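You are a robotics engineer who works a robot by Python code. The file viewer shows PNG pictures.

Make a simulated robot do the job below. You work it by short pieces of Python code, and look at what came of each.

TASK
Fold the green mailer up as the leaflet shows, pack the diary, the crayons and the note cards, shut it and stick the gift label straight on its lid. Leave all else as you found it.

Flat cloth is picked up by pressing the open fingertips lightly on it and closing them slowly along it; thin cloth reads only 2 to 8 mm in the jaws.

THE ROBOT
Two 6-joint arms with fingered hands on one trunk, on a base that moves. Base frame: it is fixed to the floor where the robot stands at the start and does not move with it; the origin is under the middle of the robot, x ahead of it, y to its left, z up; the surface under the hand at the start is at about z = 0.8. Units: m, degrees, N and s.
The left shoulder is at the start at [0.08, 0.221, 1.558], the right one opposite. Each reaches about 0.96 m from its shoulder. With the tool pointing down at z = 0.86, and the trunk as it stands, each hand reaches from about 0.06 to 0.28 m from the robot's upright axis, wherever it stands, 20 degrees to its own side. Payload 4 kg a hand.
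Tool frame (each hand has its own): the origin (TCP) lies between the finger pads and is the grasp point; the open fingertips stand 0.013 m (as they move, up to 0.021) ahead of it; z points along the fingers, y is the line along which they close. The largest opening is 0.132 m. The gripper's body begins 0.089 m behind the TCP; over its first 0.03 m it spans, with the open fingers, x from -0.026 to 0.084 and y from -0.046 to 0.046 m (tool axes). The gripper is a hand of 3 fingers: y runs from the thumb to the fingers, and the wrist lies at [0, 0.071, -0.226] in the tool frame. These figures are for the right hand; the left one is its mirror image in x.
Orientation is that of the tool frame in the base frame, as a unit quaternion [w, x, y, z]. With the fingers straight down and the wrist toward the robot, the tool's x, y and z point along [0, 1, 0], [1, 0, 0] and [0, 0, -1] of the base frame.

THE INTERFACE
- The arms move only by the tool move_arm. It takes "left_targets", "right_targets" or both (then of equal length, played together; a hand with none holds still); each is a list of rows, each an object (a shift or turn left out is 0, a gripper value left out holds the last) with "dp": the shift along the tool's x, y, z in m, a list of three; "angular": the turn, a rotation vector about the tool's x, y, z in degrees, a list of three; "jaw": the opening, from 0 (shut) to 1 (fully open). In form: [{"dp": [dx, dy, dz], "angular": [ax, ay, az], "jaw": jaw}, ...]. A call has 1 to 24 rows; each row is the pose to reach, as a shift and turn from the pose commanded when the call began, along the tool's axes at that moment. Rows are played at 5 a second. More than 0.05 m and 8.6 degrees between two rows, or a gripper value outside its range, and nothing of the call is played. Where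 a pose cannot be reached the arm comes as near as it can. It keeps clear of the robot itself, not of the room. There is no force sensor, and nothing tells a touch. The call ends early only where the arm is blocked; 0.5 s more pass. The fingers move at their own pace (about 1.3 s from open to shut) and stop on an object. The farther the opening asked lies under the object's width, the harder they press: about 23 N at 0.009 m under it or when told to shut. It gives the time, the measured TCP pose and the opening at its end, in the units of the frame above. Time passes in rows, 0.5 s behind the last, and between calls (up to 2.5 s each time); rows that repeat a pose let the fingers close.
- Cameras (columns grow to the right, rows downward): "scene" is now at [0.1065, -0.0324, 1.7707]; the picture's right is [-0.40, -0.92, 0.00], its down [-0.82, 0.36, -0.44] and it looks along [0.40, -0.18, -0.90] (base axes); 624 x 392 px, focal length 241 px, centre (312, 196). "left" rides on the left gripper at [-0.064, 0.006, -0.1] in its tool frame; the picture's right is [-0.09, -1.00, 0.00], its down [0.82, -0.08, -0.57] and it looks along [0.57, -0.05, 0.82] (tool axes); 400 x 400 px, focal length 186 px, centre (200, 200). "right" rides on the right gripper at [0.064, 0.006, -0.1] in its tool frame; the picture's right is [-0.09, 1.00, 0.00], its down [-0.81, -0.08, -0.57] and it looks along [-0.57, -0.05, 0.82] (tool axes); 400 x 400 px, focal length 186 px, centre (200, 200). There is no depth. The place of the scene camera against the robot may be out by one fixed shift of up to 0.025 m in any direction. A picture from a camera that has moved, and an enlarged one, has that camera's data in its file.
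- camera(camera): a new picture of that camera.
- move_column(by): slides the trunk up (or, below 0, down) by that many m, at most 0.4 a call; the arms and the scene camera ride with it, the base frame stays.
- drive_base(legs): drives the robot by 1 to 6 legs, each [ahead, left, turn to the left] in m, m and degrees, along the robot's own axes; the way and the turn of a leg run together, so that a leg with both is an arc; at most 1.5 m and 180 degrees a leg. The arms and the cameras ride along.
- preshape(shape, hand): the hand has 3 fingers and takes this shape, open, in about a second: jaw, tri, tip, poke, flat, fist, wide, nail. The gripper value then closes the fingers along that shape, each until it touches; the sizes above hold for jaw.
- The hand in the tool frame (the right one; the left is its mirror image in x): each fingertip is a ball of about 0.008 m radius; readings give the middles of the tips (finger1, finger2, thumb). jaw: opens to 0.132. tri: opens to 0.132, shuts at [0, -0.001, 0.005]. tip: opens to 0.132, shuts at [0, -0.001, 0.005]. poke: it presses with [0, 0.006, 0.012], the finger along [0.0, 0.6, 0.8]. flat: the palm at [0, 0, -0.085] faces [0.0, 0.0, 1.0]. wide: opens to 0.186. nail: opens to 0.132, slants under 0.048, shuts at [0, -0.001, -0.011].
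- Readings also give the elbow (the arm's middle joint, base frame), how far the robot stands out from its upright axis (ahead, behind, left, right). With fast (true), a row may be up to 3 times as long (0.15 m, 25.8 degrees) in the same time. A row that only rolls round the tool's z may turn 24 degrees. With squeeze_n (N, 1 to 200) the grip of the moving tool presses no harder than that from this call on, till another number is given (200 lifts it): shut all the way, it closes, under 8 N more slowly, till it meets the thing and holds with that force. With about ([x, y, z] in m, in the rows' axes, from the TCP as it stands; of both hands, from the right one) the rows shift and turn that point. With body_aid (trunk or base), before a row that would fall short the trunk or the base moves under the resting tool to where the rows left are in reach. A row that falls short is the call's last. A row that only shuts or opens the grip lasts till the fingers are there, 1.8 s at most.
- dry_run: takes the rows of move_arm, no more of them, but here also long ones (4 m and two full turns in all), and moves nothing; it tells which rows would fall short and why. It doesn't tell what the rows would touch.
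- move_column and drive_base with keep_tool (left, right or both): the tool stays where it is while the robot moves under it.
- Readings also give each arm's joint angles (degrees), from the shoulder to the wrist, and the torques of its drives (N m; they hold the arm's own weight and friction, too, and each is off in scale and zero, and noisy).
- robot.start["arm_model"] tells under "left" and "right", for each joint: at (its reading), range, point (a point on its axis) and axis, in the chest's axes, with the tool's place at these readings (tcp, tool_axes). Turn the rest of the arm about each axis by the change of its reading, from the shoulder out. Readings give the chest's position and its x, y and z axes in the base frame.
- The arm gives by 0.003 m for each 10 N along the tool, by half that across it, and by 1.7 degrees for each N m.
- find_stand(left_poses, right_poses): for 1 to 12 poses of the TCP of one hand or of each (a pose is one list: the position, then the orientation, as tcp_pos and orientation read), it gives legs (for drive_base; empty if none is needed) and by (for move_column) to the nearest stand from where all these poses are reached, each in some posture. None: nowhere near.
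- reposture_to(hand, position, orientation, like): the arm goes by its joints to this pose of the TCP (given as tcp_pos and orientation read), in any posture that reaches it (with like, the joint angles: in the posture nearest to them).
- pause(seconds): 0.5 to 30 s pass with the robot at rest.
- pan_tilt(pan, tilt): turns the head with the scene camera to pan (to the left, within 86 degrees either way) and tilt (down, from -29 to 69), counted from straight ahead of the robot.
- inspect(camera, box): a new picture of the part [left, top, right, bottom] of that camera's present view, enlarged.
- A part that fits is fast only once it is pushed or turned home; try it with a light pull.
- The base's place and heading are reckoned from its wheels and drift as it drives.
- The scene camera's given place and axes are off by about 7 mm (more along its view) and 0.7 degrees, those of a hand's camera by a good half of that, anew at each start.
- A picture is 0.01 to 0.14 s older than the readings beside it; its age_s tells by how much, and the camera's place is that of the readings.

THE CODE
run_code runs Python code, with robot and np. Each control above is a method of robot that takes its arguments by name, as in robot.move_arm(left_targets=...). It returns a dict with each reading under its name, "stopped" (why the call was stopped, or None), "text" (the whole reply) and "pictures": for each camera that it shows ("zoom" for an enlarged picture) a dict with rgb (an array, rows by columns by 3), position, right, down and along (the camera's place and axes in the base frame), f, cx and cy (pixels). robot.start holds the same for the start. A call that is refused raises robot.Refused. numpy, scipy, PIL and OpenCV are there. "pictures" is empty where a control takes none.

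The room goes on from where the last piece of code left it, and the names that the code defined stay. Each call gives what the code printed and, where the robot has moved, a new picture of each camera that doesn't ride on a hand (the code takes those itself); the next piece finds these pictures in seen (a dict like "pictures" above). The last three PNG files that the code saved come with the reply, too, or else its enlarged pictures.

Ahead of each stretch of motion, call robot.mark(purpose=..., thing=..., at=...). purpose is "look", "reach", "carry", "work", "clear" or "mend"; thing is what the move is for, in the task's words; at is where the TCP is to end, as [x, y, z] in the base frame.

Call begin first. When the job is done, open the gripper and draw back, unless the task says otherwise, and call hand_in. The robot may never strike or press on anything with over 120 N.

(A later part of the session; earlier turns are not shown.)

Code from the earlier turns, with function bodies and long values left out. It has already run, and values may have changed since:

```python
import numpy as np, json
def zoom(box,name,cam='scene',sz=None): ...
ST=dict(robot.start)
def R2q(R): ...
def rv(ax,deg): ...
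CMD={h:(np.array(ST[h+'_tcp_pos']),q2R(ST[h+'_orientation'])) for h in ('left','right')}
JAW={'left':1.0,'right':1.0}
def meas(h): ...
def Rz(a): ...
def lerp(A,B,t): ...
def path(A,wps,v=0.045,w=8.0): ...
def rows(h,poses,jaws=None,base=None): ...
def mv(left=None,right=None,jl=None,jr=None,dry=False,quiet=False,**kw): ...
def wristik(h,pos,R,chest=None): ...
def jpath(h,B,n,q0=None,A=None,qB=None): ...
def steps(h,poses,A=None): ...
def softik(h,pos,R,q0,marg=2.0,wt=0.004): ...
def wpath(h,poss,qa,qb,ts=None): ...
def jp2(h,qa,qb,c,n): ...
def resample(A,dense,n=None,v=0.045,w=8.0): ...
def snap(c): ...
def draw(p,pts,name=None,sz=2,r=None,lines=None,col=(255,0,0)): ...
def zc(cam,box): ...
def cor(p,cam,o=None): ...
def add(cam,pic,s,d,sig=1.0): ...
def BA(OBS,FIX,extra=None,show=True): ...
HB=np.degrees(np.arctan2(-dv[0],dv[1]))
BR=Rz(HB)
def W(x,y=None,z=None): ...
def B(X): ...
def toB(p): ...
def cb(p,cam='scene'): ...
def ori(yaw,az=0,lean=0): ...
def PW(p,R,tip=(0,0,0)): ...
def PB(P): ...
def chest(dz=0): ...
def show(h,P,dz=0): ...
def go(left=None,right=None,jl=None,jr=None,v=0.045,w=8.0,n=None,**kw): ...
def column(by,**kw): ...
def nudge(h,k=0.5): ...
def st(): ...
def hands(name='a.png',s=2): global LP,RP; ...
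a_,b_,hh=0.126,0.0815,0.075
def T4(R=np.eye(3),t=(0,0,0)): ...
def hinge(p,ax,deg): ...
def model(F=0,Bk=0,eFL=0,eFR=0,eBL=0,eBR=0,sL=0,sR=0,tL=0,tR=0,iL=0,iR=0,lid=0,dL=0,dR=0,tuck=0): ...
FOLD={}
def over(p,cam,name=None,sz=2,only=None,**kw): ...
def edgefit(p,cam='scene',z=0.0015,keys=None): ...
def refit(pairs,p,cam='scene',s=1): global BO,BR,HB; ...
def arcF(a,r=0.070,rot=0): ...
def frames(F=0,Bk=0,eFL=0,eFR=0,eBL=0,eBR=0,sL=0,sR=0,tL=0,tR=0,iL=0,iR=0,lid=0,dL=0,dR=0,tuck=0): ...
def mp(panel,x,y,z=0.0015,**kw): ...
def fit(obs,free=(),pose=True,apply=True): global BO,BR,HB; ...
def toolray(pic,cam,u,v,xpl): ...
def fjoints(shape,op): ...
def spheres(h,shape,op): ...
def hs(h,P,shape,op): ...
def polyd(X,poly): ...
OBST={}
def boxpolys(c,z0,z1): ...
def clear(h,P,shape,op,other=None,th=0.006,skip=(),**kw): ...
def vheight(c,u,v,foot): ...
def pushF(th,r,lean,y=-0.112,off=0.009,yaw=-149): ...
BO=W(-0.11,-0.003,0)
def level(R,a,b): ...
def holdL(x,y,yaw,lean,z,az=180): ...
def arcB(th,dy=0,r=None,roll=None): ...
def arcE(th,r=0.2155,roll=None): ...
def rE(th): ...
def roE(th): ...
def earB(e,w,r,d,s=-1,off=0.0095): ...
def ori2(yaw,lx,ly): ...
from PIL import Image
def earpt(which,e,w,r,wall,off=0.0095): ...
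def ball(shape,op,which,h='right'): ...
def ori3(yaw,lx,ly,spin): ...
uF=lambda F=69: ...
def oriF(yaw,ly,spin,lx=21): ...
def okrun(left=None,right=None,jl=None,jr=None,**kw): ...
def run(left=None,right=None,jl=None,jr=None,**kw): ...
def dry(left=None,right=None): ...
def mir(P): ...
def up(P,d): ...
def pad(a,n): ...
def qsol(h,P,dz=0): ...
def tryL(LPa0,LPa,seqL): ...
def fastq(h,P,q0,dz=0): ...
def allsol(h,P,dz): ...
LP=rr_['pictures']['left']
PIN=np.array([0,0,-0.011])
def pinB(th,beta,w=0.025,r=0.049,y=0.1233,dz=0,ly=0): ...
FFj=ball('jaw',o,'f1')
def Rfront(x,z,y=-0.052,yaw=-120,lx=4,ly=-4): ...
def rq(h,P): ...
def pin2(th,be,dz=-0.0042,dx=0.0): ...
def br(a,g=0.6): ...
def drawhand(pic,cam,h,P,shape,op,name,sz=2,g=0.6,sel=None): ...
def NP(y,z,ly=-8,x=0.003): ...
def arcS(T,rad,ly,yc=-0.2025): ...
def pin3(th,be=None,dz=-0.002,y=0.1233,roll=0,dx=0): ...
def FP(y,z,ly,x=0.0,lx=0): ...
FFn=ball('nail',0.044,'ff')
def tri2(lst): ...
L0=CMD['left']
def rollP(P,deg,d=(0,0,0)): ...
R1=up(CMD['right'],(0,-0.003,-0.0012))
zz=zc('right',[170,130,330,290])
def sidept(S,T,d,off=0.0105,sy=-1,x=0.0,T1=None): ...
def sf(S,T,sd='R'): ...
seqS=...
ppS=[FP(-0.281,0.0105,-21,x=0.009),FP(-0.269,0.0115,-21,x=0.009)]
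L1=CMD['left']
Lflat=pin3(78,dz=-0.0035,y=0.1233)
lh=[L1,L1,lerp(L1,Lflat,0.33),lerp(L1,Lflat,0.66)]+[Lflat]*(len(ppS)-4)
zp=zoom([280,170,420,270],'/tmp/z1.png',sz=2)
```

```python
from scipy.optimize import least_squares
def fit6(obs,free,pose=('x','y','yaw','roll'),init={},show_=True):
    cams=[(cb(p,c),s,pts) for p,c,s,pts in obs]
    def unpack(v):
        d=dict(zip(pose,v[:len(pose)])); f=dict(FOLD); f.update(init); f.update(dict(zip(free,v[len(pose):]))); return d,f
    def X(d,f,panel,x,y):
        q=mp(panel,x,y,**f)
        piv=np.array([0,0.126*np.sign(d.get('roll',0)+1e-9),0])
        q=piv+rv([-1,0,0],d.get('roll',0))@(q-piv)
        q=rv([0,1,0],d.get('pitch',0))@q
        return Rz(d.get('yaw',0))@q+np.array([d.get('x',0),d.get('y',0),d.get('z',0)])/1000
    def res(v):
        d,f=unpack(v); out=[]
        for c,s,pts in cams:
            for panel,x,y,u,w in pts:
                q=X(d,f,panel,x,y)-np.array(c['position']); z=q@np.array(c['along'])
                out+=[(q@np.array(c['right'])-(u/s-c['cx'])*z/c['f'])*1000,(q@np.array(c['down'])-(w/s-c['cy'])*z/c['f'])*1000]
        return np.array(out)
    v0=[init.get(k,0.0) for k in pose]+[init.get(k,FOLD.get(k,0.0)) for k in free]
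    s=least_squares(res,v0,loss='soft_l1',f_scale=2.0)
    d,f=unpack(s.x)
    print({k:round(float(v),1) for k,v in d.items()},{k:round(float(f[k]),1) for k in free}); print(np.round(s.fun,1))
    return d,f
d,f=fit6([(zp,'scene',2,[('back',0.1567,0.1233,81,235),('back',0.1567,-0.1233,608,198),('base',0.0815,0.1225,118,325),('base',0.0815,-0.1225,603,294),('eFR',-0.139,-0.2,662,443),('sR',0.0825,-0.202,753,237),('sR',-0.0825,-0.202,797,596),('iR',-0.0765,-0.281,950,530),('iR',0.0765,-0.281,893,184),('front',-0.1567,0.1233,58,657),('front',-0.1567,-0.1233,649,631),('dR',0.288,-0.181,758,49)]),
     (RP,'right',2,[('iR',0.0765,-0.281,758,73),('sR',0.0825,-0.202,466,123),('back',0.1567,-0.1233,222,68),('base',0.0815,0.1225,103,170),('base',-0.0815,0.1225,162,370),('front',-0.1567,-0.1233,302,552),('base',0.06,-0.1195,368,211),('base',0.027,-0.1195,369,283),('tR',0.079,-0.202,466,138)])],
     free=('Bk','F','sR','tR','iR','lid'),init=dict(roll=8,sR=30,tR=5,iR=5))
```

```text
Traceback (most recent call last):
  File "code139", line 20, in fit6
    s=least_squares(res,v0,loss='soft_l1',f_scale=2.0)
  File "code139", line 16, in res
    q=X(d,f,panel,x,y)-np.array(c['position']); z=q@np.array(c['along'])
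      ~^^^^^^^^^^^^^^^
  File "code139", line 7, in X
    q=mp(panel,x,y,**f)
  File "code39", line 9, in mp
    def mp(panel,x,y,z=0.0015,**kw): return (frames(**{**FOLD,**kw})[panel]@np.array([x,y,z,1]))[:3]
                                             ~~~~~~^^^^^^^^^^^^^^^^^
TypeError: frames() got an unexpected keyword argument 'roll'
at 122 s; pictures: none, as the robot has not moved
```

```python
PK=('x','y','z','yaw','roll','pitch')
def fit6(obs,free,pose=('x','y','yaw','roll'),init={},apply=False):
    cams=[(cb(p,c),s,pts) for p,c,s,pts in obs]
    def unpack(v):
        d=dict(zip(pose,v[:len(pose)])); f=dict(FOLD); f.update({k:x for k,x in init.items() if k not in PK}); f.update(dict(zip(free,v[len(pose):]))); return d,f
    def res(v):
        d,f=unpack(v); out=[]; fr=frames(**f)
        piv=np.array([0,0.126*np.sign(d.get('roll',0)+1e-9),0]); Q=rv([-1,0,0],d.get('roll',0)); Q2=Rz(d.get('yaw',0))@rv([0,1,0],d.get('pitch',0)); t=np.array([d.get('x',0),d.get('y',0),d.get('z',0)])/1000
        for c,s,pts in cams:
            for panel,x,y,u,w in pts:
                q=(fr[panel]@np.array([x,y,0.0015,1]))[:3]
                q=Q2@(piv+Q@(q-piv))+t-np.array(c['position']); z=q@np.array(c['along'])
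                out+=[(q@np.array(c['right'])-(u/s-c['cx'])*z/c['f'])*1000,(q@np.array(c['down'])-(w/s-c['cy'])*z/c['f'])*1000]
        return np.array(out)
    v0=[init.get(k,0.0) for k in pose]+[init.get(k,FOLD.get(k,0.0)) for k in free]
    s=least_squares(res,v0,loss='soft_l1',f_scale=2.0)
    d,f=unpack(s.x)
    print({k:round(float(v),1) for k,v in d.items()},{k:round(float(f[k]),1) for k in free}); print(np.round(s.fun,1).tolist())
    if apply: applyfit(d,f)
    return d,f
def applyfit(d,f):
    global BO,HB,BR
    BO=W(np.array([d.get('x',0),d.get('y',0),0])/1000); HB=HB+d.get('yaw',0); BR=Rz(HB); FOLD.update(f)
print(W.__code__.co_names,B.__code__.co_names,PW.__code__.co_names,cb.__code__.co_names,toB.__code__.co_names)
obsA=[(zp,'scene',2,[('back',0.1567,0.1233,81,235),('back',0.1567,-0.1233,608,198),('base',0.0815,0.1225,118,325),('base',0.0815,-0.1225,603,294),('eFR',-0.139,-0.2,662,443),('sR',0.0825,-0.202,753,237),('sR',-0.0825,-0.202,797,596),('iR',-0.0765,-0.281,950,530),('iR',0.0765,-0.281,893,184),('front',-0.1567,0.1233,58,657),('front',-0.1567,-0.1233,649,631),('dR',0.288,-0.181,758,49)]),
     (RP,'right',2,[('iR',0.0765,-0.281,758,73),('sR',0.0825,-0.202,466,123),('back',0.1567,-0.1233,222,68),('base',0.0815,0.1225,103,170),('base',-0.0815,0.1225,162,370),('front',-0.1567,-0.1233,302,552),('base',0.06,-0.1195,368,211),('base',0.027,-0.1195,369,283),('tR',0.079,-0.202,466,138)])]
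d,f=fit6(obsA,free=('Bk','F','sR','tR','iR','lid'),init=dict(roll=8,sR=30,tR=5,iR=5))
```

```text
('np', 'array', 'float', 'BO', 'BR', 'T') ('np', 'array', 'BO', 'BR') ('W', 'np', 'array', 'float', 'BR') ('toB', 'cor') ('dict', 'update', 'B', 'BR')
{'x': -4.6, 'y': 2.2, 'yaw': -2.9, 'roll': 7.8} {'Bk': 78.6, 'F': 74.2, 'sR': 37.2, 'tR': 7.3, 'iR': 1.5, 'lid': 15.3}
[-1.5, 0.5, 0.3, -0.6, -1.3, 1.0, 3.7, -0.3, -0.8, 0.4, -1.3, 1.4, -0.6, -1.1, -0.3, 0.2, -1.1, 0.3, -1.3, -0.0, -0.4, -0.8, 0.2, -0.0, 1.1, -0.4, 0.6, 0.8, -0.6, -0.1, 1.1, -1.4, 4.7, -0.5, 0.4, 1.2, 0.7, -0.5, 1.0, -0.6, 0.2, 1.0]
at 122 s; pictures: none, as the robot has not moved
```

```python
applyfit(d,f)
pm=PB(meas('right')); b0=pm[0]+pm[1]@FFn; print(b0, PB(CMD['right'])[0]+PB(CMD['right'])[1]@FFn)
pm=PB(meas('left')); print(pm[0]+pm[1]@PIN, pm[1].round(3))
cre=np.array([0.126-0.252*np.cos(np.radians(7.8)),0.252*np.sin(np.radians(7.8))+0.0015]); print('radius now',np.hypot(b0[1]-cre[0],b0[2]-cre[1]))
def polar(a,rad,x): return np.array([x,-0.126-rad*np.cos(np.radians(a)),0.0015+rad*np.sin(np.radians(a))])
ppS=[]
for a,rad,ly,lx,x,S in [(61,0.107,-25,9,b0[0],58),(69,0.099,-26,10,b0[0],72),(80,0.096,-28,11,b0[0]-0.001,84),(90,0.096,-30,12,b0[0]-0.002,94),(98,0.096,-32,13,b0[0]-0.003,102)]:
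    P=PW(polar(a,rad,x),ori2(-90,lx,ly),FFn); ppS.append(P)
    print(polar(a,rad,x).round(3),clear('right',P,'nail',0.044,th=0.008,**sf(S,14),eFR=max(80,S),eBR=max(96,S)),rq('right',P))
```

```text
[ 0.0108 -0.1956  0.1039] [ 0.0144 -0.197   0.1   ]
[0.0409 0.125  0.0311] [[-0.832 -0.051  0.553]
 [-0.043  0.999  0.027]
 [-0.554 -0.001 -0.833]]
radius now 0.09912377000856773
[ 0.011 -0.178  0.095] ['iR-f1tip -7', 'iR-f2tip -6', 'iR-f1dist -0'] [16, -6, 0, 99, 65, -103, 77]
[ 0.011 -0.161  0.094] ['iR-f1tip 2', 'iR-f2tip 2', 'dR-cam 3'] [14, -7, 0, 99, 66, -100, 77]
[ 0.01  -0.143  0.096] ['tR-f2tip 6', 'iR-f2tip 2', 'iR-f1tip 3', 'dR-cam 6'] [12, -8, 0, 100, 68, -98, 77]
[ 0.009 -0.126  0.098] ['tR-f2tip 5', 'iR-f2tip 2', 'iR-f1tip 3'] [10, -9, 0, 100, 70, -97, 76]
[ 0.008 -0.113  0.097] ['tR-f2tip 5', 'iR-f2tip 2', 'iR-f1tip 4'] [9, -9, 0, 99, 72, -95, 75]
at 122 s; pictures: none, as the robot has not moved
```

```python
ppS=[]
for a,rad,ly,lx,x,S in [(61,0.107,-25,12,0.013,58),(69,0.099,-26,16,0.013,72),(80,0.096,-28,18,0.013,84),(90,0.096,-30,19,0.013,94),(97,0.096,-32,19,0.013,102)]:
    P=PW(polar(a,rad,x),ori2(-90,lx,ly),FFn); ppS.append(P)
    print([c for c in clear('right',P,'nail',0.044,th=0.015,**sf(S,14),eFR=max(80,S),eBR=max(96,S)) if 'cam' in c or '!' in c])
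Lp=up(CMD['left'],(0,0,-0.0015))
r=run(left=[Lp]*5,right=ppS)
st()
hands('/tmp/h.png')
zp=zoom([280,170,420,270],'/tmp/z1.png',sz=2)
over(RP,'right','/tmp/ro.png',sz=2,**sf(102,14))
```

```text
['dR-cam 12']
['dR-cam 14']
[]
[]
[]
left pos [ 0.4941 -0.4217  0.8233] err [ 0.0021 -0.0013  0.003 ] angerr 0.3 open 0.0 q [-9.6, -17.2, 0.0, 98.7, 44.0, -49.6, 71.0]
right pos [ 0.4349 -0.6234  0.9074] err [-0.0019 -0.0003  0.0029] angerr 0.7 open 0.0451 q [9.8, -11.7, 0.0, 101.7, 72.3, -94.1, 68.9]
left B [0.0486 0.1226 0.0223] tips [[-0.0115, 0.0082, -0.0122], [0.0122, 0.0071, -0.0121], [0.0, -0.0065, -0.0136]] tq [-1.98, 0.42, -1.84, 6.45, 0.59, -0.55, 0.41]
right B [ 0.0088 -0.0839  0.1064] tips [[0.0116, 0.0306, -0.0105], [-0.0121, 0.0321, -0.0104], [-0.0002, -0.0308, -0.0116]] tq [-0.93, 5.72, -3.07, 7.97, 1.57, 0.03, -0.16]
at 124 s; pictures: scene, h.png, z1.png, ro.png
```

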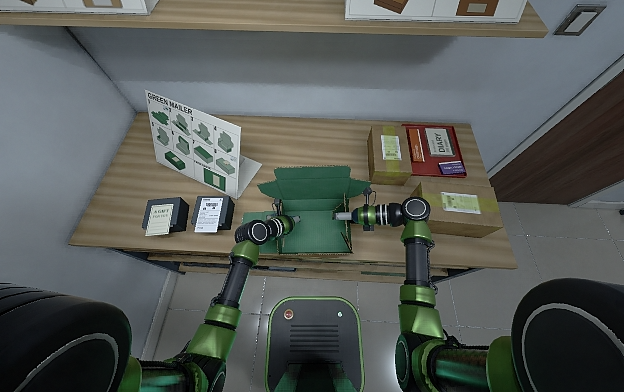

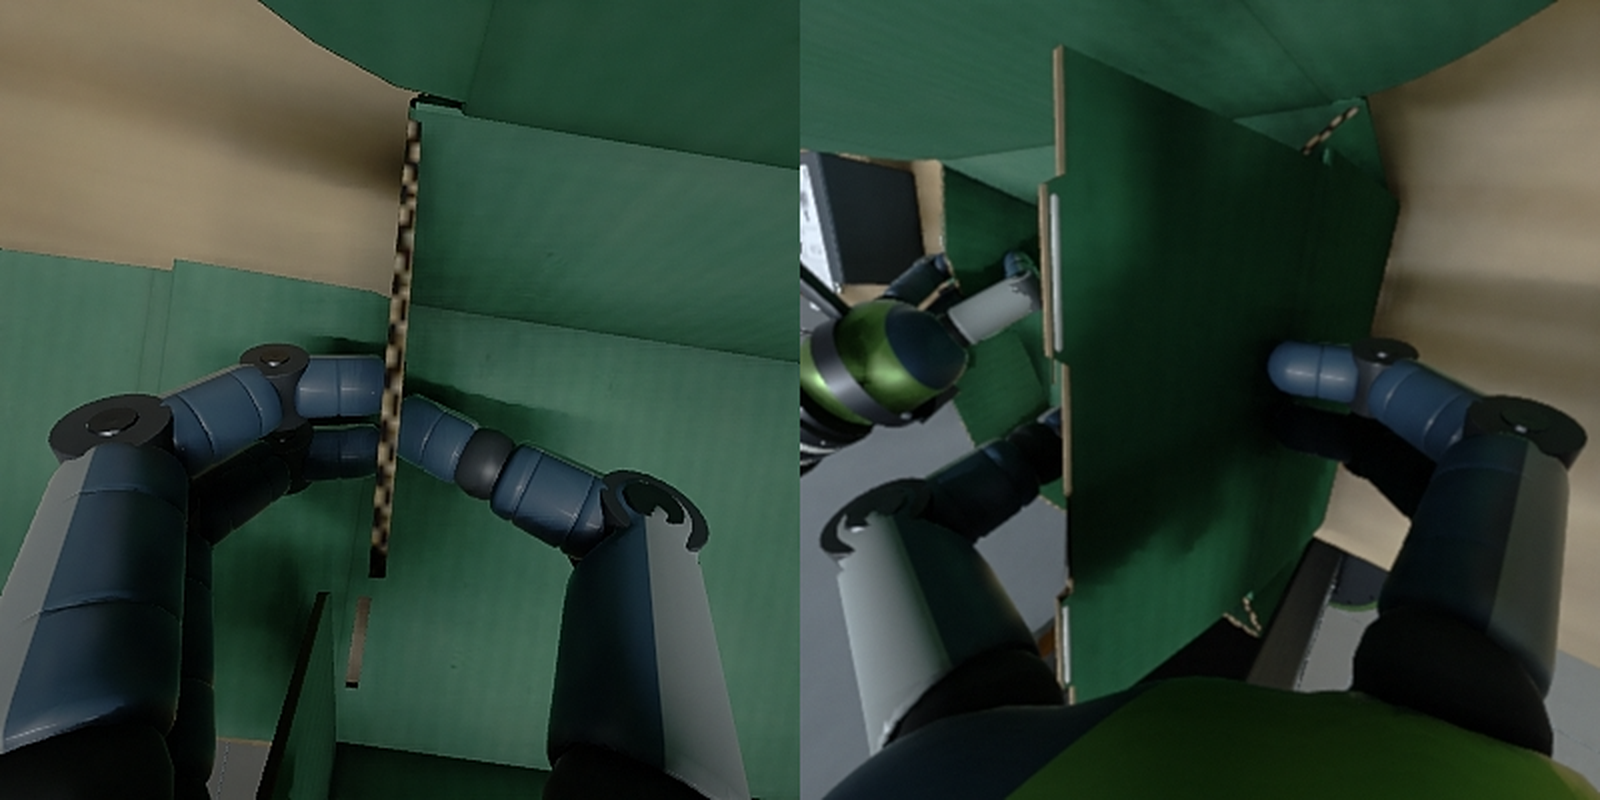

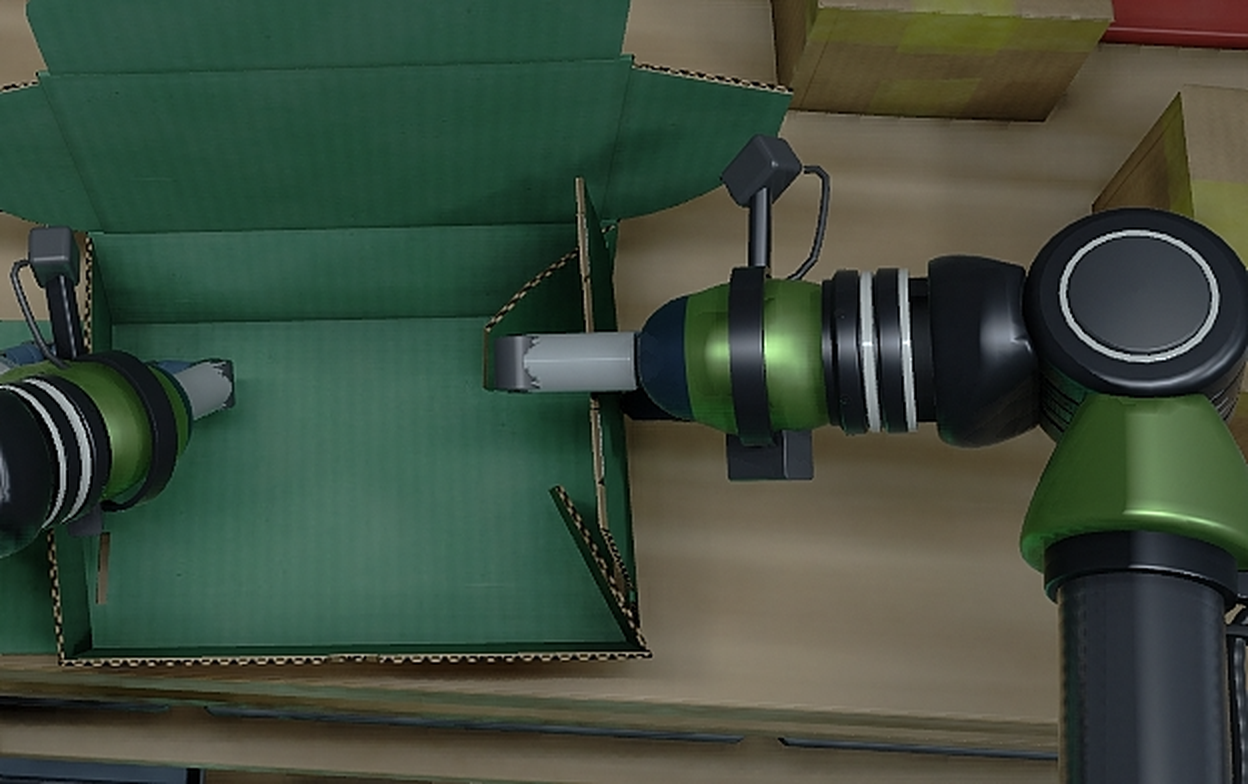

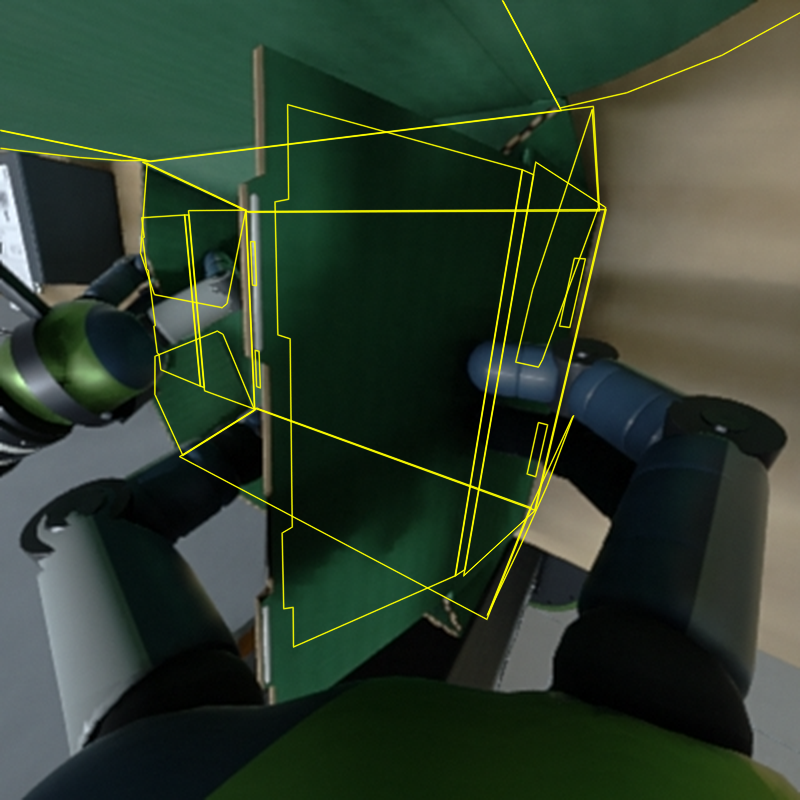

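```python
obsA=[(zp,'scene',2,[('back',0.1567,0.1233,89,235),('back',0.1567,-0.1233,614,222),('base',0.0815,0.1225,112,323),('eFR',-0.139,-0.2,556,488),('eBR',0.139,-0.2,488,328),('iR',0.0765,-0.281,580,180),('front',-0.1567,0.1233,62,662),('front',-0.1567,-0.1233,648,656),('dR',0.288,-0.181,793,93),('base',-0.06,0.1195,101,603),('base',-0.0815,0.1225,91,648)]),
     (RP,'right',2,[('iR',0.0765,-0.281,257,47),('back',0.1567,-0.1233,562,100),('base',0.0815,-0.126,596,205),('back',0.1567,0.1233,143,162),('front',-0.1567,-0.1233,457,634)]),
     (LP,'left',2,[('sL',0.0825,0.202,174,260),('base',-0.06,0.1195,351,687),('eBL',0.139,0.2,378,548),('eFL',-0.088,0.2,323,594),('back',0.1567,0.1233,415,105)])]
d,f=fit6(obsA,free=('Bk','F','sR','tR','lid','eFR','eBR','eBL','eFL'),init=dict(roll=0.5,sR=100,tR=8,iR=2,eFR=115,eBR=140,eBL=88))
```

```text
{'x': 0.1, 'y': 3.7, 'yaw': -0.6, 'roll': 2.6} {'Bk': 79.3, 'F': 70.9, 'sR': 99.7, 'tR': -2.2, 'lid': 15.6, 'eFR': 116.4, 'eBR': 142.2, 'eBL': 93.3, 'eFL': 83.2}
[-1.4, -0.3, 0.7, -0.1, -1.1, 0.9, 0.6, 1.2, -0.3, 0.3, -0.4, -1.4, -1.2, 0.6, 0.9, -0.3, -0.5, 0.1, -0.3, 0.2, 0.1, 0.7, 0.8, 0.3, -0.2, 0.0, -0.4, 0.9, -4.1, -0.2, 1.2, 0.2, 3.7, 0.2, 1.2, -3.8, -0.1, 1.5, 0.1, -2.0, 0.0, -0.9]
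at 124 s; pictures: none, as the robot has not moved
```

```python
applyfit(d,f); FOLD.update(sR=52,tR=0,iR=0,eFR=82,eBR=97,F=72)
OL=('left',meas('left'),'nail',0.002)
R0=CMD['right']; print(PB(R0)[0]+PB(R0)[1]@FFn)
rel=[PW(polar(a,rad,0.013),ori2(-90,lx,ly),FFn) for a,rad,lx,ly in [(76,0.098,18,-28),(56,0.103,17,-24),(44,0.125,17,-20),(44,0.16,19,-16),(50,0.19,24,-12)]]
def lidpt(ang,d,y,off=0.0095,th=None):
    th=FOLD['Bk'] if th is None else th
    a=np.radians(th); h=np.array([b_+0.0752*np.cos(a),y,0.001+0.0752*np.sin(a)]); g=np.radians(th+ang)
    return h+d*np.array([np.cos(g),0,np.sin(g)])+off*np.array([-np.sin(g),0,np.cos(g)])
F1n_=ball('nail',0.044,'f1')
Pin_=PW(lidpt(24,0.115,-0.035),ori2(-90,46,-3),F1n_)
tr=path(rel[-1],[PW((0.03,-0.16,0.185),ori2(-90,36,-7),F1n_),Pin_])
pl=[PW(lidpt(a,0.115,-0.035),ori2(-90,lx,-3),F1n_) for a,lx in [(8,46),(-10,44),(-27,40),(-42,36)]]
for P,S in zip(rel+tr,pad([80,60,52],20)): print(PB(P)[0],clear('right',P,'nail',0.044,other=OL,th=0.01,sR=S),rq('right',P))
for P,a in zip(pl,(8,-10,-27,-42)): print(PB(P)[0],clear('right',P,'nail',0.044,other=OL,th=0.01,lid=a),rq('right',P))
print(okrun(right=rel+tr+pl))
print(mp('tuck',0.3865,0.11,lid=-42),mp('dL',0.288,0.181,lid=-42),mp('dR',0.288,-0.181,lid=-42),[B(p).round(3) for p in OBST['leaflet'][0][:2]],[B(p).round(3) for p in OBST['carton1'][0][:4]])
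```

```text
[ 0.0141 -0.1179  0.0968]
[ 0.0115 -0.1184  0.1013] ['tR-f2tip 6', 'iR-f1tip -2', 'iR-f2tip -1', 'iR-f1dist 6'] [13, -11, 0, 101, 69, -96, 69]
[ 0.0122 -0.152   0.0895] ['iR-f1tip -3', 'iR-f2tip 1', 'iR-f1dist 3'] [17, -10, 0, 100, 65, -99, 68]
[ 0.0128 -0.1842  0.0888] ['iR-f1tip 7'] [21, -9, 0, 102, 61, -101, 67]
[ 0.0135 -0.2094  0.1111] [] [23, -10, 0, 107, 59, -103, 68]
[ 0.0146 -0.2166  0.1435] [] [23, -13, 0, 115, 57, -102, 68]
[ 0.0178 -0.1874  0.1532] [] [17, -16, 0, 119, 56, -94, 68]
[ 0.021  -0.1582  0.1629] [] [11, -19, 0, 122, 54, -86, 69]
[ 0.0242 -0.129   0.1726] [] [3, -21, 0, 125, 50, -77, 71]
[ 0.0354 -0.0875  0.1717] [] [-8, -21, 0, 123, 45, -65, 76]
[ 0.0466 -0.046   0.1708] [] [-19, -20, 0, 121, 38, -55, 82]
[ 0.0577 -0.0045  0.1699] [] [-28, -17, 0, 117, 29, -47, 90]
[ 0.0894 -0.0045  0.1755] ['lid-f1tip 0', 'lid-f1dist 4', 'lid-f1mid 7'] [-25, -12, 0, 114, 31, -50, 88]
[ 0.1247 -0.0045  0.1712] ['lid-f1tip 0', 'lid-f1dist 4', 'lid-thtip 8'] [-22, -6, 0, 109, 33, -54, 87]
[ 0.1547 -0.0045  0.1573] ['lid-f1tip 0', 'lid-f1dist 4', 'lid-f2tip 6'] [-20, -1, 0, 102, 35, -57, 86]
[ 0.1766 -0.0045  0.138 ] ['lid-f1tip 1', 'lid-f2tip 1', 'lid-thtip 4'] [-18, 4, 0, 95, 37, -59, 86]
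True
[0.2794 0.11   0.2126] [0.1996 0.181  0.1549] [ 0.1996 -0.181   0.1549] [array([0.137, 0.315, 0.   ]), array([0.264, 0.236, 0.282])] [array([ 0.205, -0.224,  0.096]), array([ 0.196, -0.364,  0.096]), array([ 0.427, -0.38 ,  0.096]), array([ 0.435, -0.239,  0.096])]
at 124 s; pictures: scene
```

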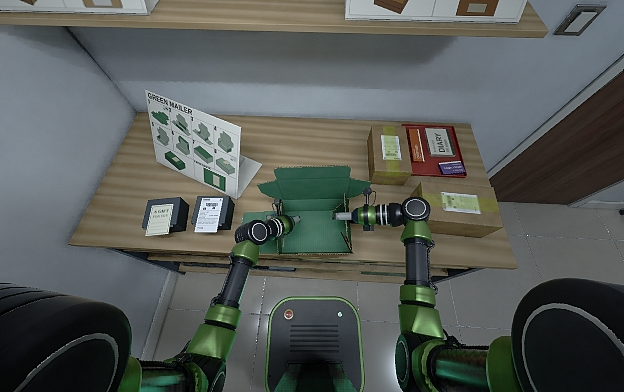

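```python
robot.mark(purpose='reach',thing='lid of the green mailer',at=[float(v) for v in Pin_[0]])
r=run(right=rel+tr[:-1])
hands('/tmp/h0.png'); RP0=RP
zp0=zoom([270,140,420,270],'/tmp/z0.png',sz=2)
robot.mark(purpose='work',thing='bend the lid back out of the way',at=[float(v) for v in pl[-1][0]])
r=run(right=tr[-1:]+pl)
st()
zp=zoom([270,140,420,270],'/tmp/z1.png',sz=2)
hands('/tmp/h.png')
```

```text
right pos [ 0.4711 -0.5882  0.9713] err [-0.0049 -0.0022 -0.0005] angerr 0.4 open 0.0441 q [-19.6, -20.9, 0.0, 122.2, 37.0, -55.1, 82.8]
right pos [ 0.6067 -0.5562  0.9423] err [-0.003   0.0022  0.0033] angerr 0.5 open 0.0448 q [-19.0, 3.2, 0.0, 97.6, 35.7, -59.5, 87.3]
left B [0.0474 0.1215 0.0226] tips [[-0.0113, 0.0072, -0.0121], [0.012, 0.0084, -0.0126], [0.0, -0.0065, -0.0136]] tq [-1.26, -2.87, -1.38, 3.38, 0.3, -1.3, 0.65]
right B [ 0.1734 -0.0027  0.1413] tips [[0.0127, 0.0299, -0.0109], [-0.0119, 0.0304, -0.0108], [-0.0004, -0.0317, -0.0123]] tq [2.56, 12.25, -2.99, 8.56, -0.28, 0.71, -0.11]
at 129 s; pictures: scene, z0.png, z1.png, h.png
```

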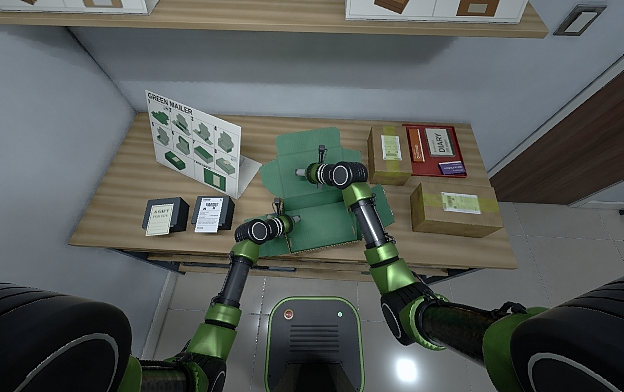

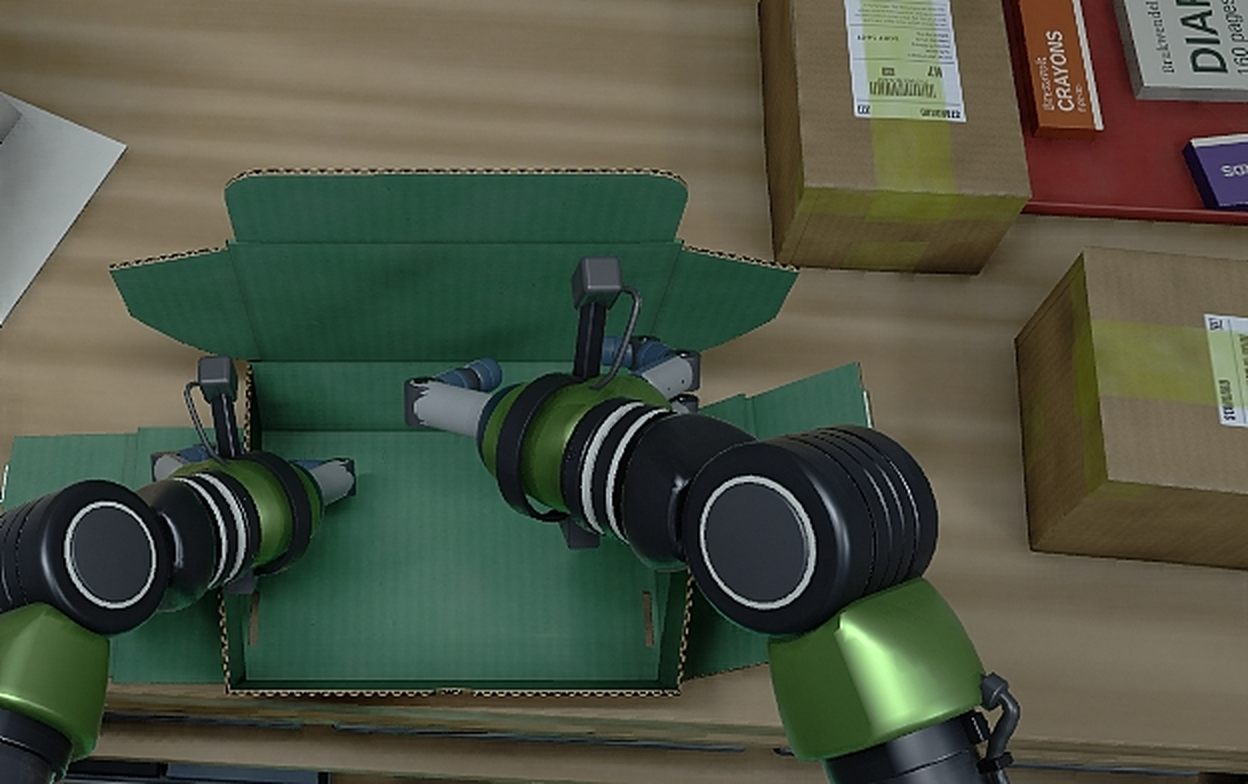

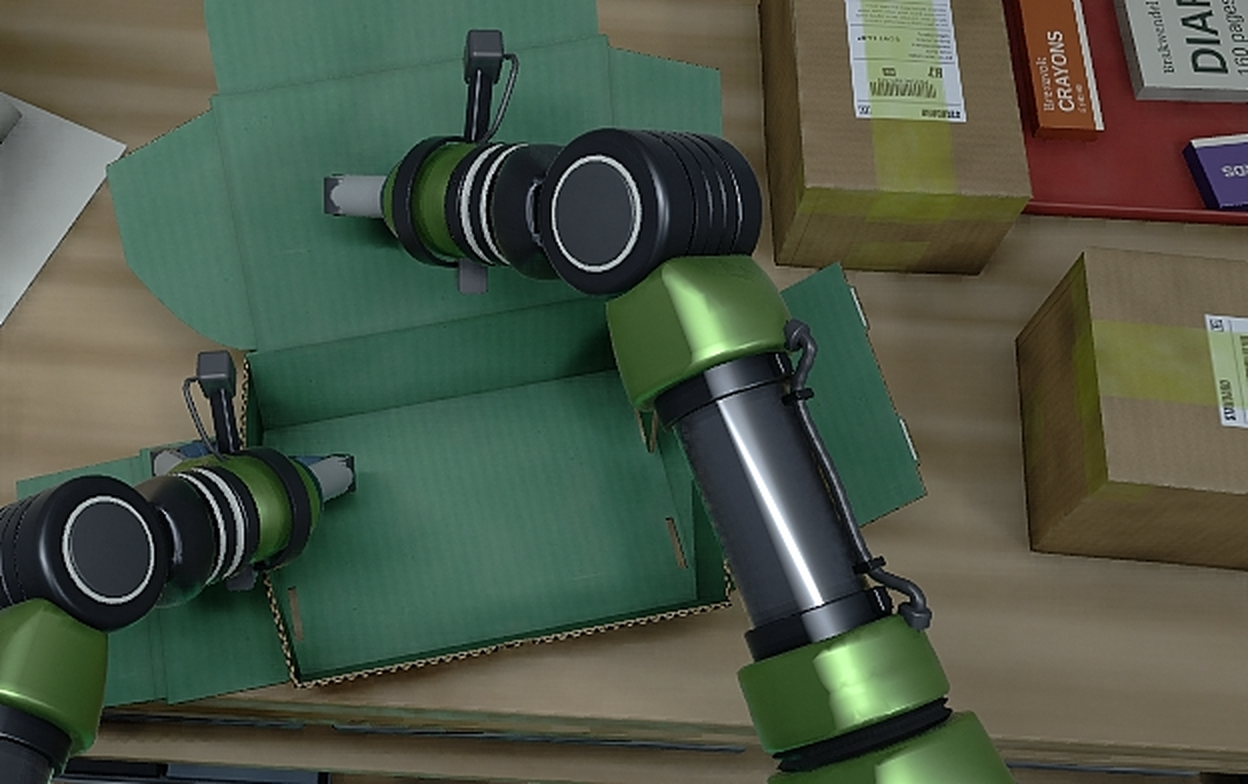

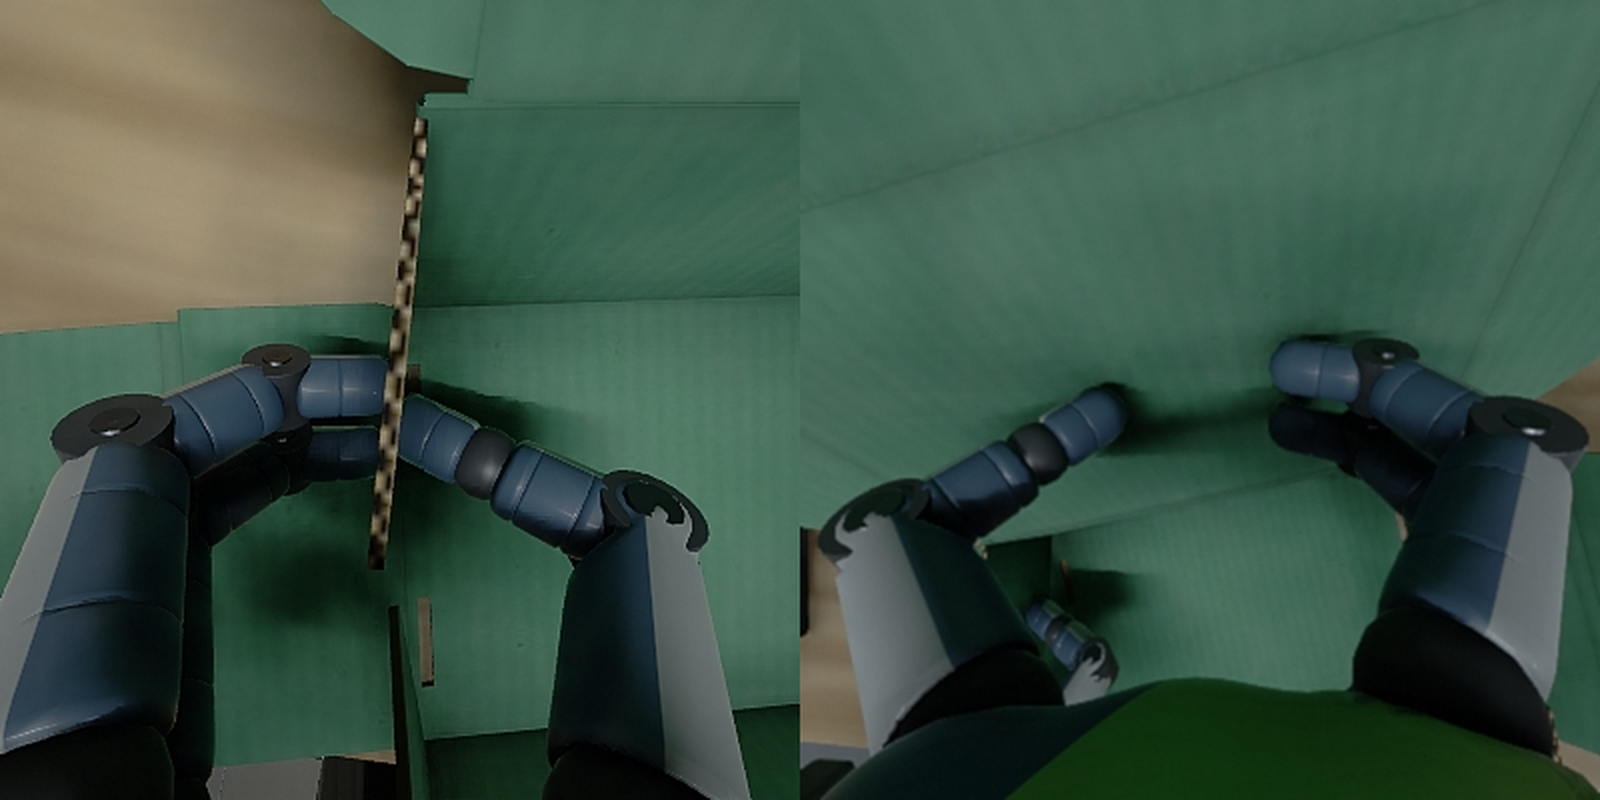

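```python
print(FOLD); print(BO,HB); print(OBST)
st()
```

```text
{'F': 72, 'eFR': 82, 'eFL': np.float64(83.165388191648), 'Bk': np.float64(79.29720080162244), 'lid': np.float64(15.608330772571538), 'dR': 0, 'eBR': 97, 'eBL': np.float64(93.28179568149793), 'tuck': np.float64(-2.0293366453221098), 'dL': 0, 'sR': 52, 'tR': 0, 'iR': 0}
[ 0.4345 -0.5354  0.801 ] -6.016511142310928
{'carton1': [array([[ 0.6144, -0.7795,  0.8973],
       [ 0.5909, -0.9174,  0.8973],
       [ 0.8194, -0.9579,  0.8973],
       [ 0.8425, -0.8187,  0.8973],
       [ 0.6144, -0.7795,  0.8973]]), array([[ 0.6144, -0.7795,  0.801 ],
       [ 0.5909, -0.9174,  0.801 ],
       [ 0.5909, -0.9174,  0.8973],
       [ 0.6144, -0.7795,  0.8973],
       [ 0.6144, -0.7795,  0.801 ]]), array([[ 0.5909, -0.9174,  0.801 ],
       [ 0.8194, -0.9579,  0.801 ],
       [ 0.8194, -0.9579,  0.8973],
       [ 0.5909, -0.9174,  0.8973],
       [ 0.5909, -0.9174,  0.801 ]]), array([[ 0.8194, -0.9579,  0.801 ],
       [ 0.8425, -0.8187,  0.801 ],
       [ 0.8425, -0.8187,  0.8973],
       [ 0.8194, -0.9579,  0.8973],
       [ 0.8194, -0.9579,  0.801 ]]), array([[ 0.8425, -0.8187,  0.801 ],
       [ 0.6144, -0.7795,  0.801 ],
       [ 0.6144, -0.7795,  0.8973],
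       [ 0.8425, -0.8187,  0.8973],
       [ 0.8425, -0.8187,  0.801 ]])], 'carton2': [array([[ 0.3967, -0.8935,  0.9162],
       [ 0.3366, -1.1362,  0.9162],
       [ 0.4802, -1.1717,  0.9162],
       [ 0.5402, -0.929 ,  0.9162],
       [ 0.3967, -0.8935,  0.9162]]), array([[ 0.3967, -0.8935,  0.801 ],
       [ 0.3366, -1.1362,  0.801 ],
       [ 0.3366, -1.1362,  0.9162],
       [ 0.3967, -0.8935,  0.9162],
       [ 0.3967, -0.8935,  0.801 ]]), array([[ 0.3366, -1.1362,  0.801 ],
       [ 0.4802, -1.1717,  0.801 ],
       [ 0.4802, -1.1717,  0.9162],
       [ 0.3366, -1.1362,  0.9162],
       [ 0.3366, -1.1362,  0.801 ]]), array([[ 0.4802, -1.1717,  0.801 ],
       [ 0.5402, -0.929 ,  0.801 ],
       [ 0.5402, -0.929 ,  0.9162],
       [ 0.4802, -1.1717,  0.9162],
       [ 0.4802, -1.1717,  0.801 ]]), array([[ 0.5402, -0.929 ,  0.801 ],
       [ 0.3967, -0.8935,  0.801 ],
       [ 0.3967, -0.8935,  0.9162],
       [ 0.5402, -0.929 ,  0.9162],
       [ 0.5402, -0.929 ,  0.801 ]])], 'disp': [array([[ 0.5819, -0.2271,  0.8728],
       [ 0.6119, -0.1058,  0.8728],
       [ 0.4663, -0.0697,  0.8728],
       [ 0.4363, -0.191 ,  0.8728],
       [ 0.5819, -0.2271,  0.8728]]), array([[ 0.5819, -0.2271,  0.801 ],
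       [ 0.6119, -0.1058,  0.801 ],
       [ 0.6119, -0.1058,  0.8728],
       [ 0.5819, -0.2271,  0.8728],
       [ 0.5819, -0.2271,  0.801 ]]), array([[ 0.6119, -0.1058,  0.801 ],
       [ 0.4663, -0.0697,  0.801 ],
       [ 0.4663, -0.0697,  0.8728],
       [ 0.6119, -0.1058,  0.8728],
       [ 0.6119, -0.1058,  0.801 ]]), array([[ 0.4663, -0.0697,  0.801 ],
       [ 0.4363, -0.191 ,  0.801 ],
       [ 0.4363, -0.191 ,  0.8728],
       [ 0.4663, -0.0697,  0.8728],
       [ 0.4663, -0.0697,  0.801 ]]), array([[ 0.4363, -0.191 ,  0.801 ],
       [ 0.5819, -0.2271,  0.801 ],
       [ 0.5819, -0.2271,  0.8728],
       [ 0.4363, -0.191 ,  0.8728],
       [ 0.4363, -0.191 ,  0.801 ]])], 'leaflet': [array([[ 0.6036, -0.2367,  0.801 ],
       [ 0.7223, -0.3279,  1.0833],
       [ 0.9685,  0.0217,  1.0833],
       [ 0.8498,  0.1129,  0.801 ],
       [ 0.6036, -0.2367,  0.801 ]])]}
left B [0.0474 0.1215 0.0226] tips [[-0.0113, 0.0072, -0.0121], [0.012, 0.0084, -0.0126], [0.0, -0.0065, -0.0136]] tq [-1.26, -2.87, -1.38, 3.38, 0.3, -1.3, 0.65]
right B [ 0.1734 -0.0027  0.1413] tips [[0.0127, 0.0299, -0.0109], [-0.0119, 0.0304, -0.0108], [-0.0004, -0.0317, -0.0123]] tq [2.56, 12.25, -2.99, 8.56, -0.28, 0.71, -0.11]
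at 129 s; pictures: none, as the robot has not moved
```

```python
import inspect as _i
src=_i.getsource(fit6); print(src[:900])
zp=zoom([230,100,410,270],'z.png',sz=2); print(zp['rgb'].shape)
hands('a.png')
```

```text
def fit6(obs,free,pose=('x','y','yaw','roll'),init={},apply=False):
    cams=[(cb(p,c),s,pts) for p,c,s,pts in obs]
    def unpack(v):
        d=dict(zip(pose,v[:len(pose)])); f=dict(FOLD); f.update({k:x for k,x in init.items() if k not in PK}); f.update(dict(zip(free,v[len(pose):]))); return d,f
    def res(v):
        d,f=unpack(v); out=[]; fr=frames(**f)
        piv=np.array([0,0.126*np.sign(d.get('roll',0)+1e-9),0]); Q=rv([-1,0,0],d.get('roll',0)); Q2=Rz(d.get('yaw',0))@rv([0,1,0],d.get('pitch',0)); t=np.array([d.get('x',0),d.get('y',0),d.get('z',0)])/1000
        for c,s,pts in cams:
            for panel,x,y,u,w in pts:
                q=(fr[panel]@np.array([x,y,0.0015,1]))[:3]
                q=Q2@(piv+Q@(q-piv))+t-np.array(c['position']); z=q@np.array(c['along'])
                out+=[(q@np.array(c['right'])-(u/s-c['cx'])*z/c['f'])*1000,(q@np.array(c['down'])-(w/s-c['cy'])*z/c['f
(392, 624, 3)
at 129 s; pictures: z.png, a.png
```

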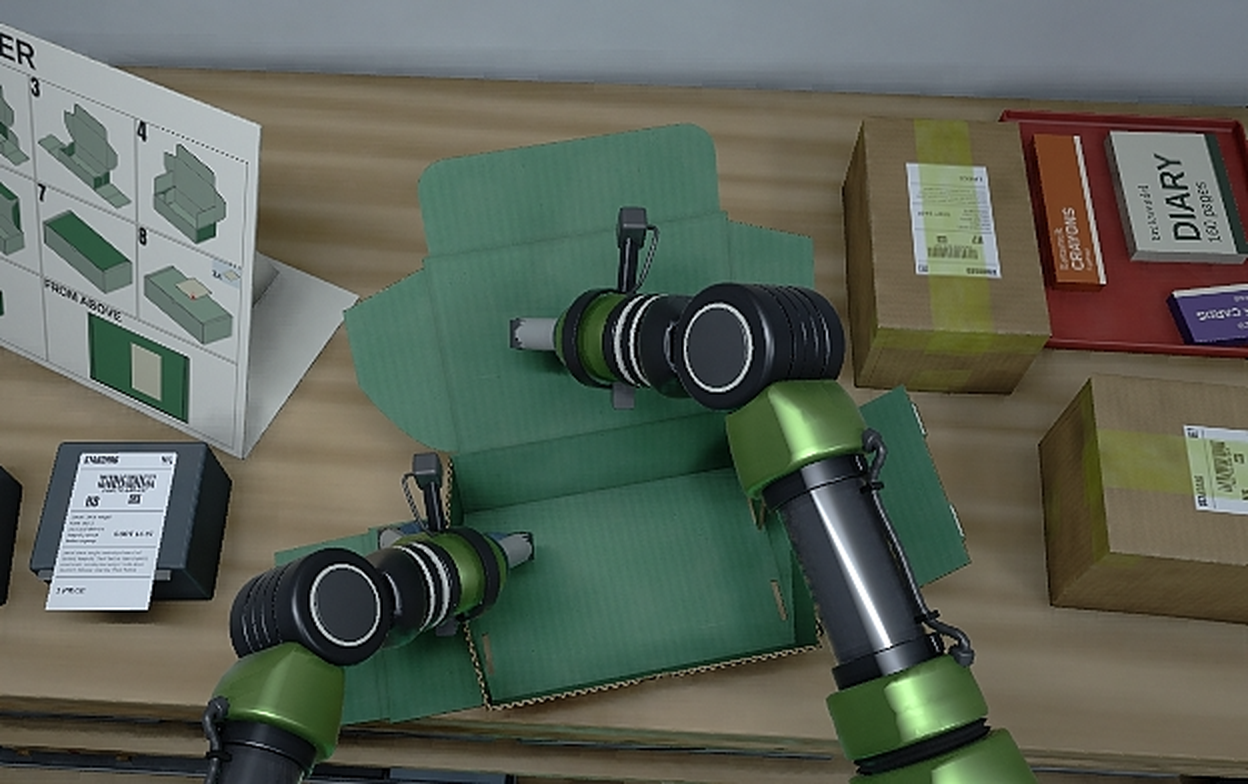

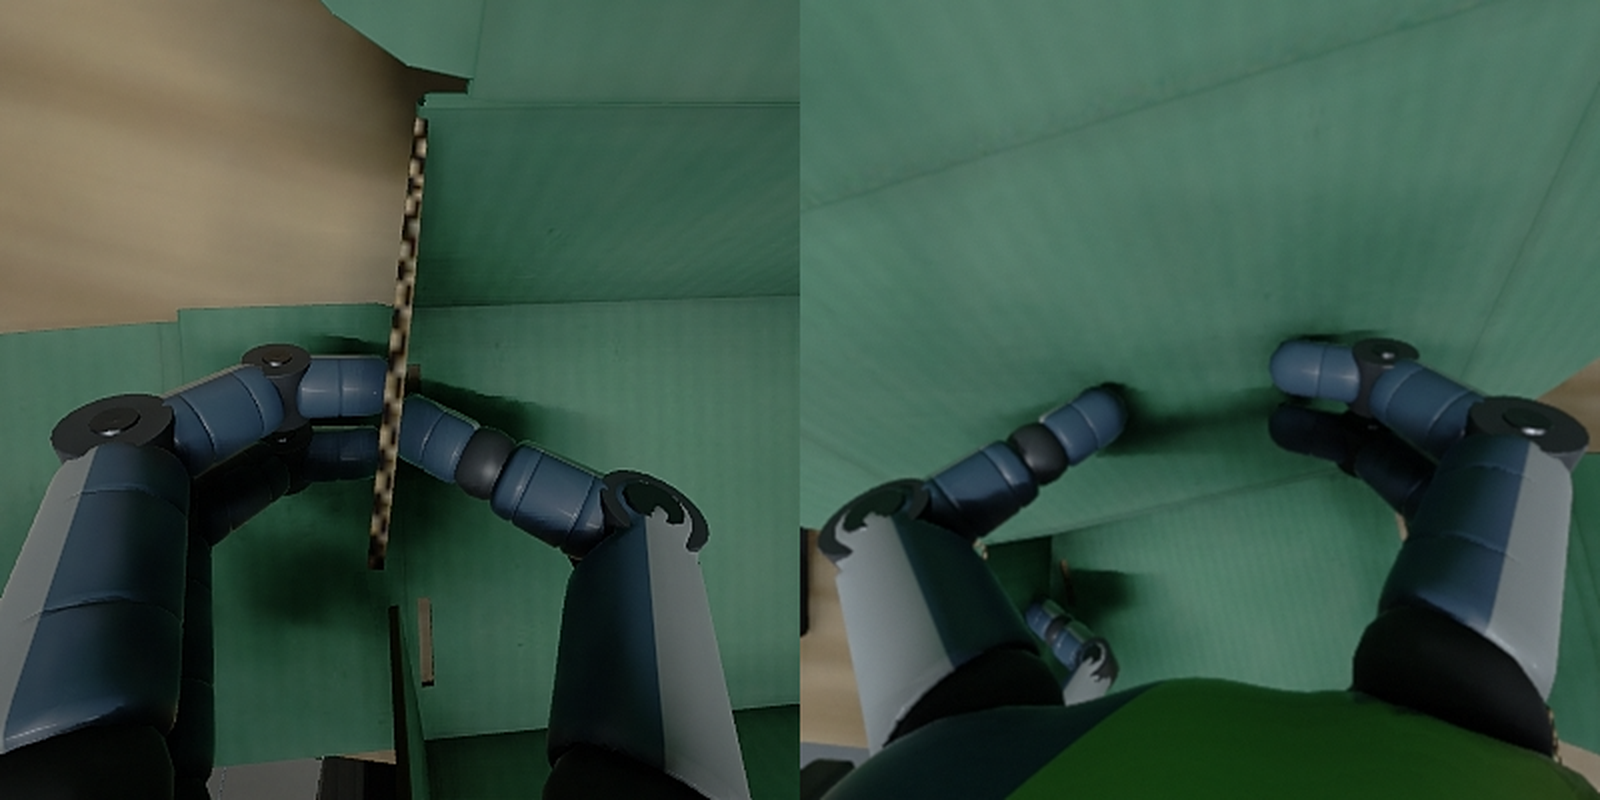

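```python
obs=[(zp,'scene',2,[('back',0.1567,0.1233,449,453),('base',0.0815,0.121,463,513),('front',-0.1567,0.1233,489,708),('front',-0.1567,-0.1233,820,645),('iR',0.078,-0.281,903,387),('iR',-0.078,-0.281,970,564),('lid',0.3167,0.1145,425,258),('lid',0.3167,-0.1145,727,211),('dL',0.288,0.181,345,312),('sL',0.0815,0.202,368,529)]),
     (LP,'left',2,[('sL',0.0815,0.202,179,310),('back',0.1567,0.1233,422,100)])]
d,f=fit6(obs,('Bk','lid','F','sR'),pose=('x','y','yaw'))
applyfit(d,f); print(BO,HB)
over(zp,'scene','z.png',sz=2)
print(PB(CMD['left'])[0],PB(CMD['right'])[0])
```

```text
{'x': 25.4, 'y': -14.4, 'yaw': 10.7} {'Bk': 74.4, 'lid': -21.1, 'F': 70.5, 'sR': 43.0}
[0.1, 0.7, 1.2, -0.4, -1.5, 0.0, -0.4, 0.3, 0.0, -2.7, 0.7, 0.7, -0.3, 0.7, -0.6, 1.3, -1.9, -1.6, 1.0, -0.0, 1.3, 0.6, -0.1, -0.6]
[ 0.4582 -0.5524  0.801 ] 4.677710894750022
[0.0444 0.1287 0.0193] [ 0.1505 -0.0183  0.138 ]
at 129 s; pictures: z.png
```

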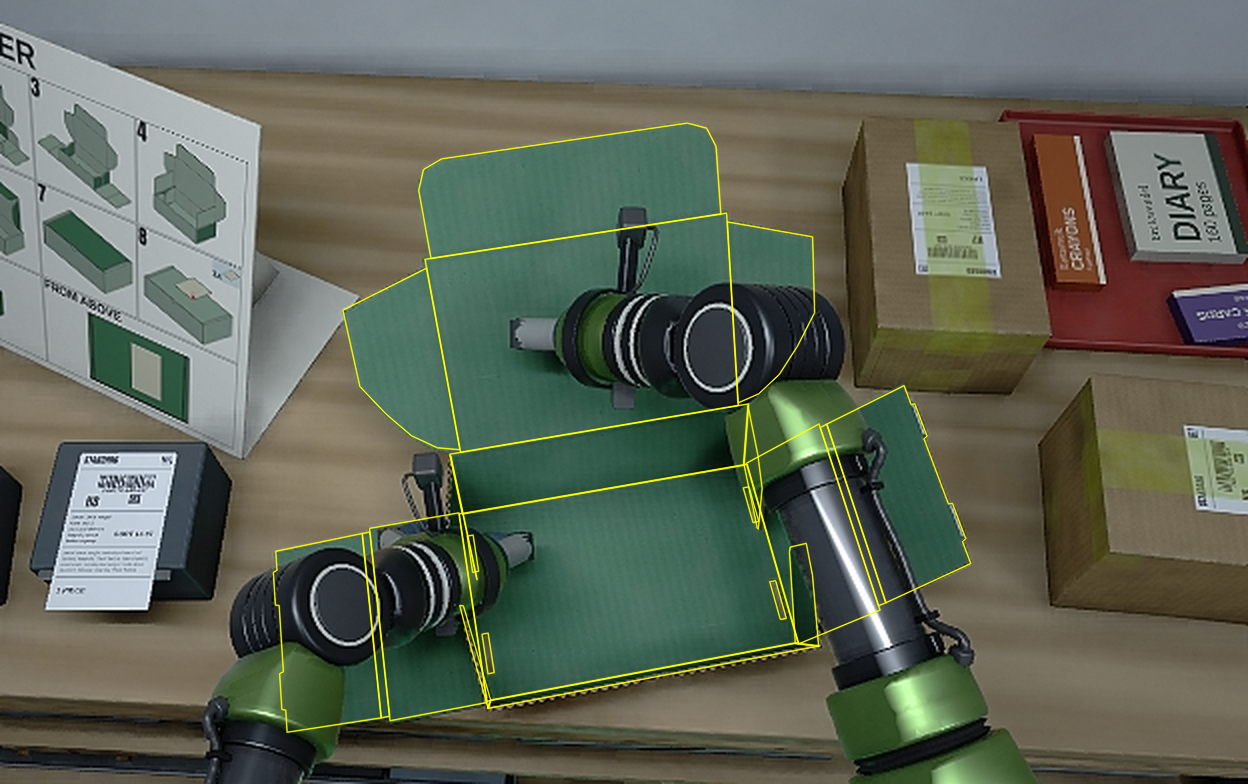

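```python
print(FFj,FFn)
for op in (0.0,0.02,0.04,0.05,0.07,0.1,0.132): print(op,ball('jaw',op,'th'),ball('jaw',op,'ff'))
print(JAW, ST['left_opening'],ST['right_opening'])
```

```text
[0.012 0.043 0.005] [ 0.      0.03   -0.0104]
0.0 [ 0.    -0.008  0.005] [0.    0.008 0.005]
0.02 [ 0.    -0.018  0.005] [0.    0.018 0.005]
0.04 [ 0.    -0.028  0.005] [0.    0.028 0.005]
0.05 [ 0.    -0.033  0.005] [0.    0.033 0.005]
0.07 [ 0.    -0.043  0.005] [0.    0.043 0.005]
0.1 [ 0.    -0.058  0.005] [0.    0.058 0.005]
0.132 [ 0.    -0.074  0.005] [0.    0.074 0.005]
{'left': 0.0, 'right': 0.3333333333333333} 0.0005 0.0448
at 129 s; pictures: none, as the robot has not moved
```

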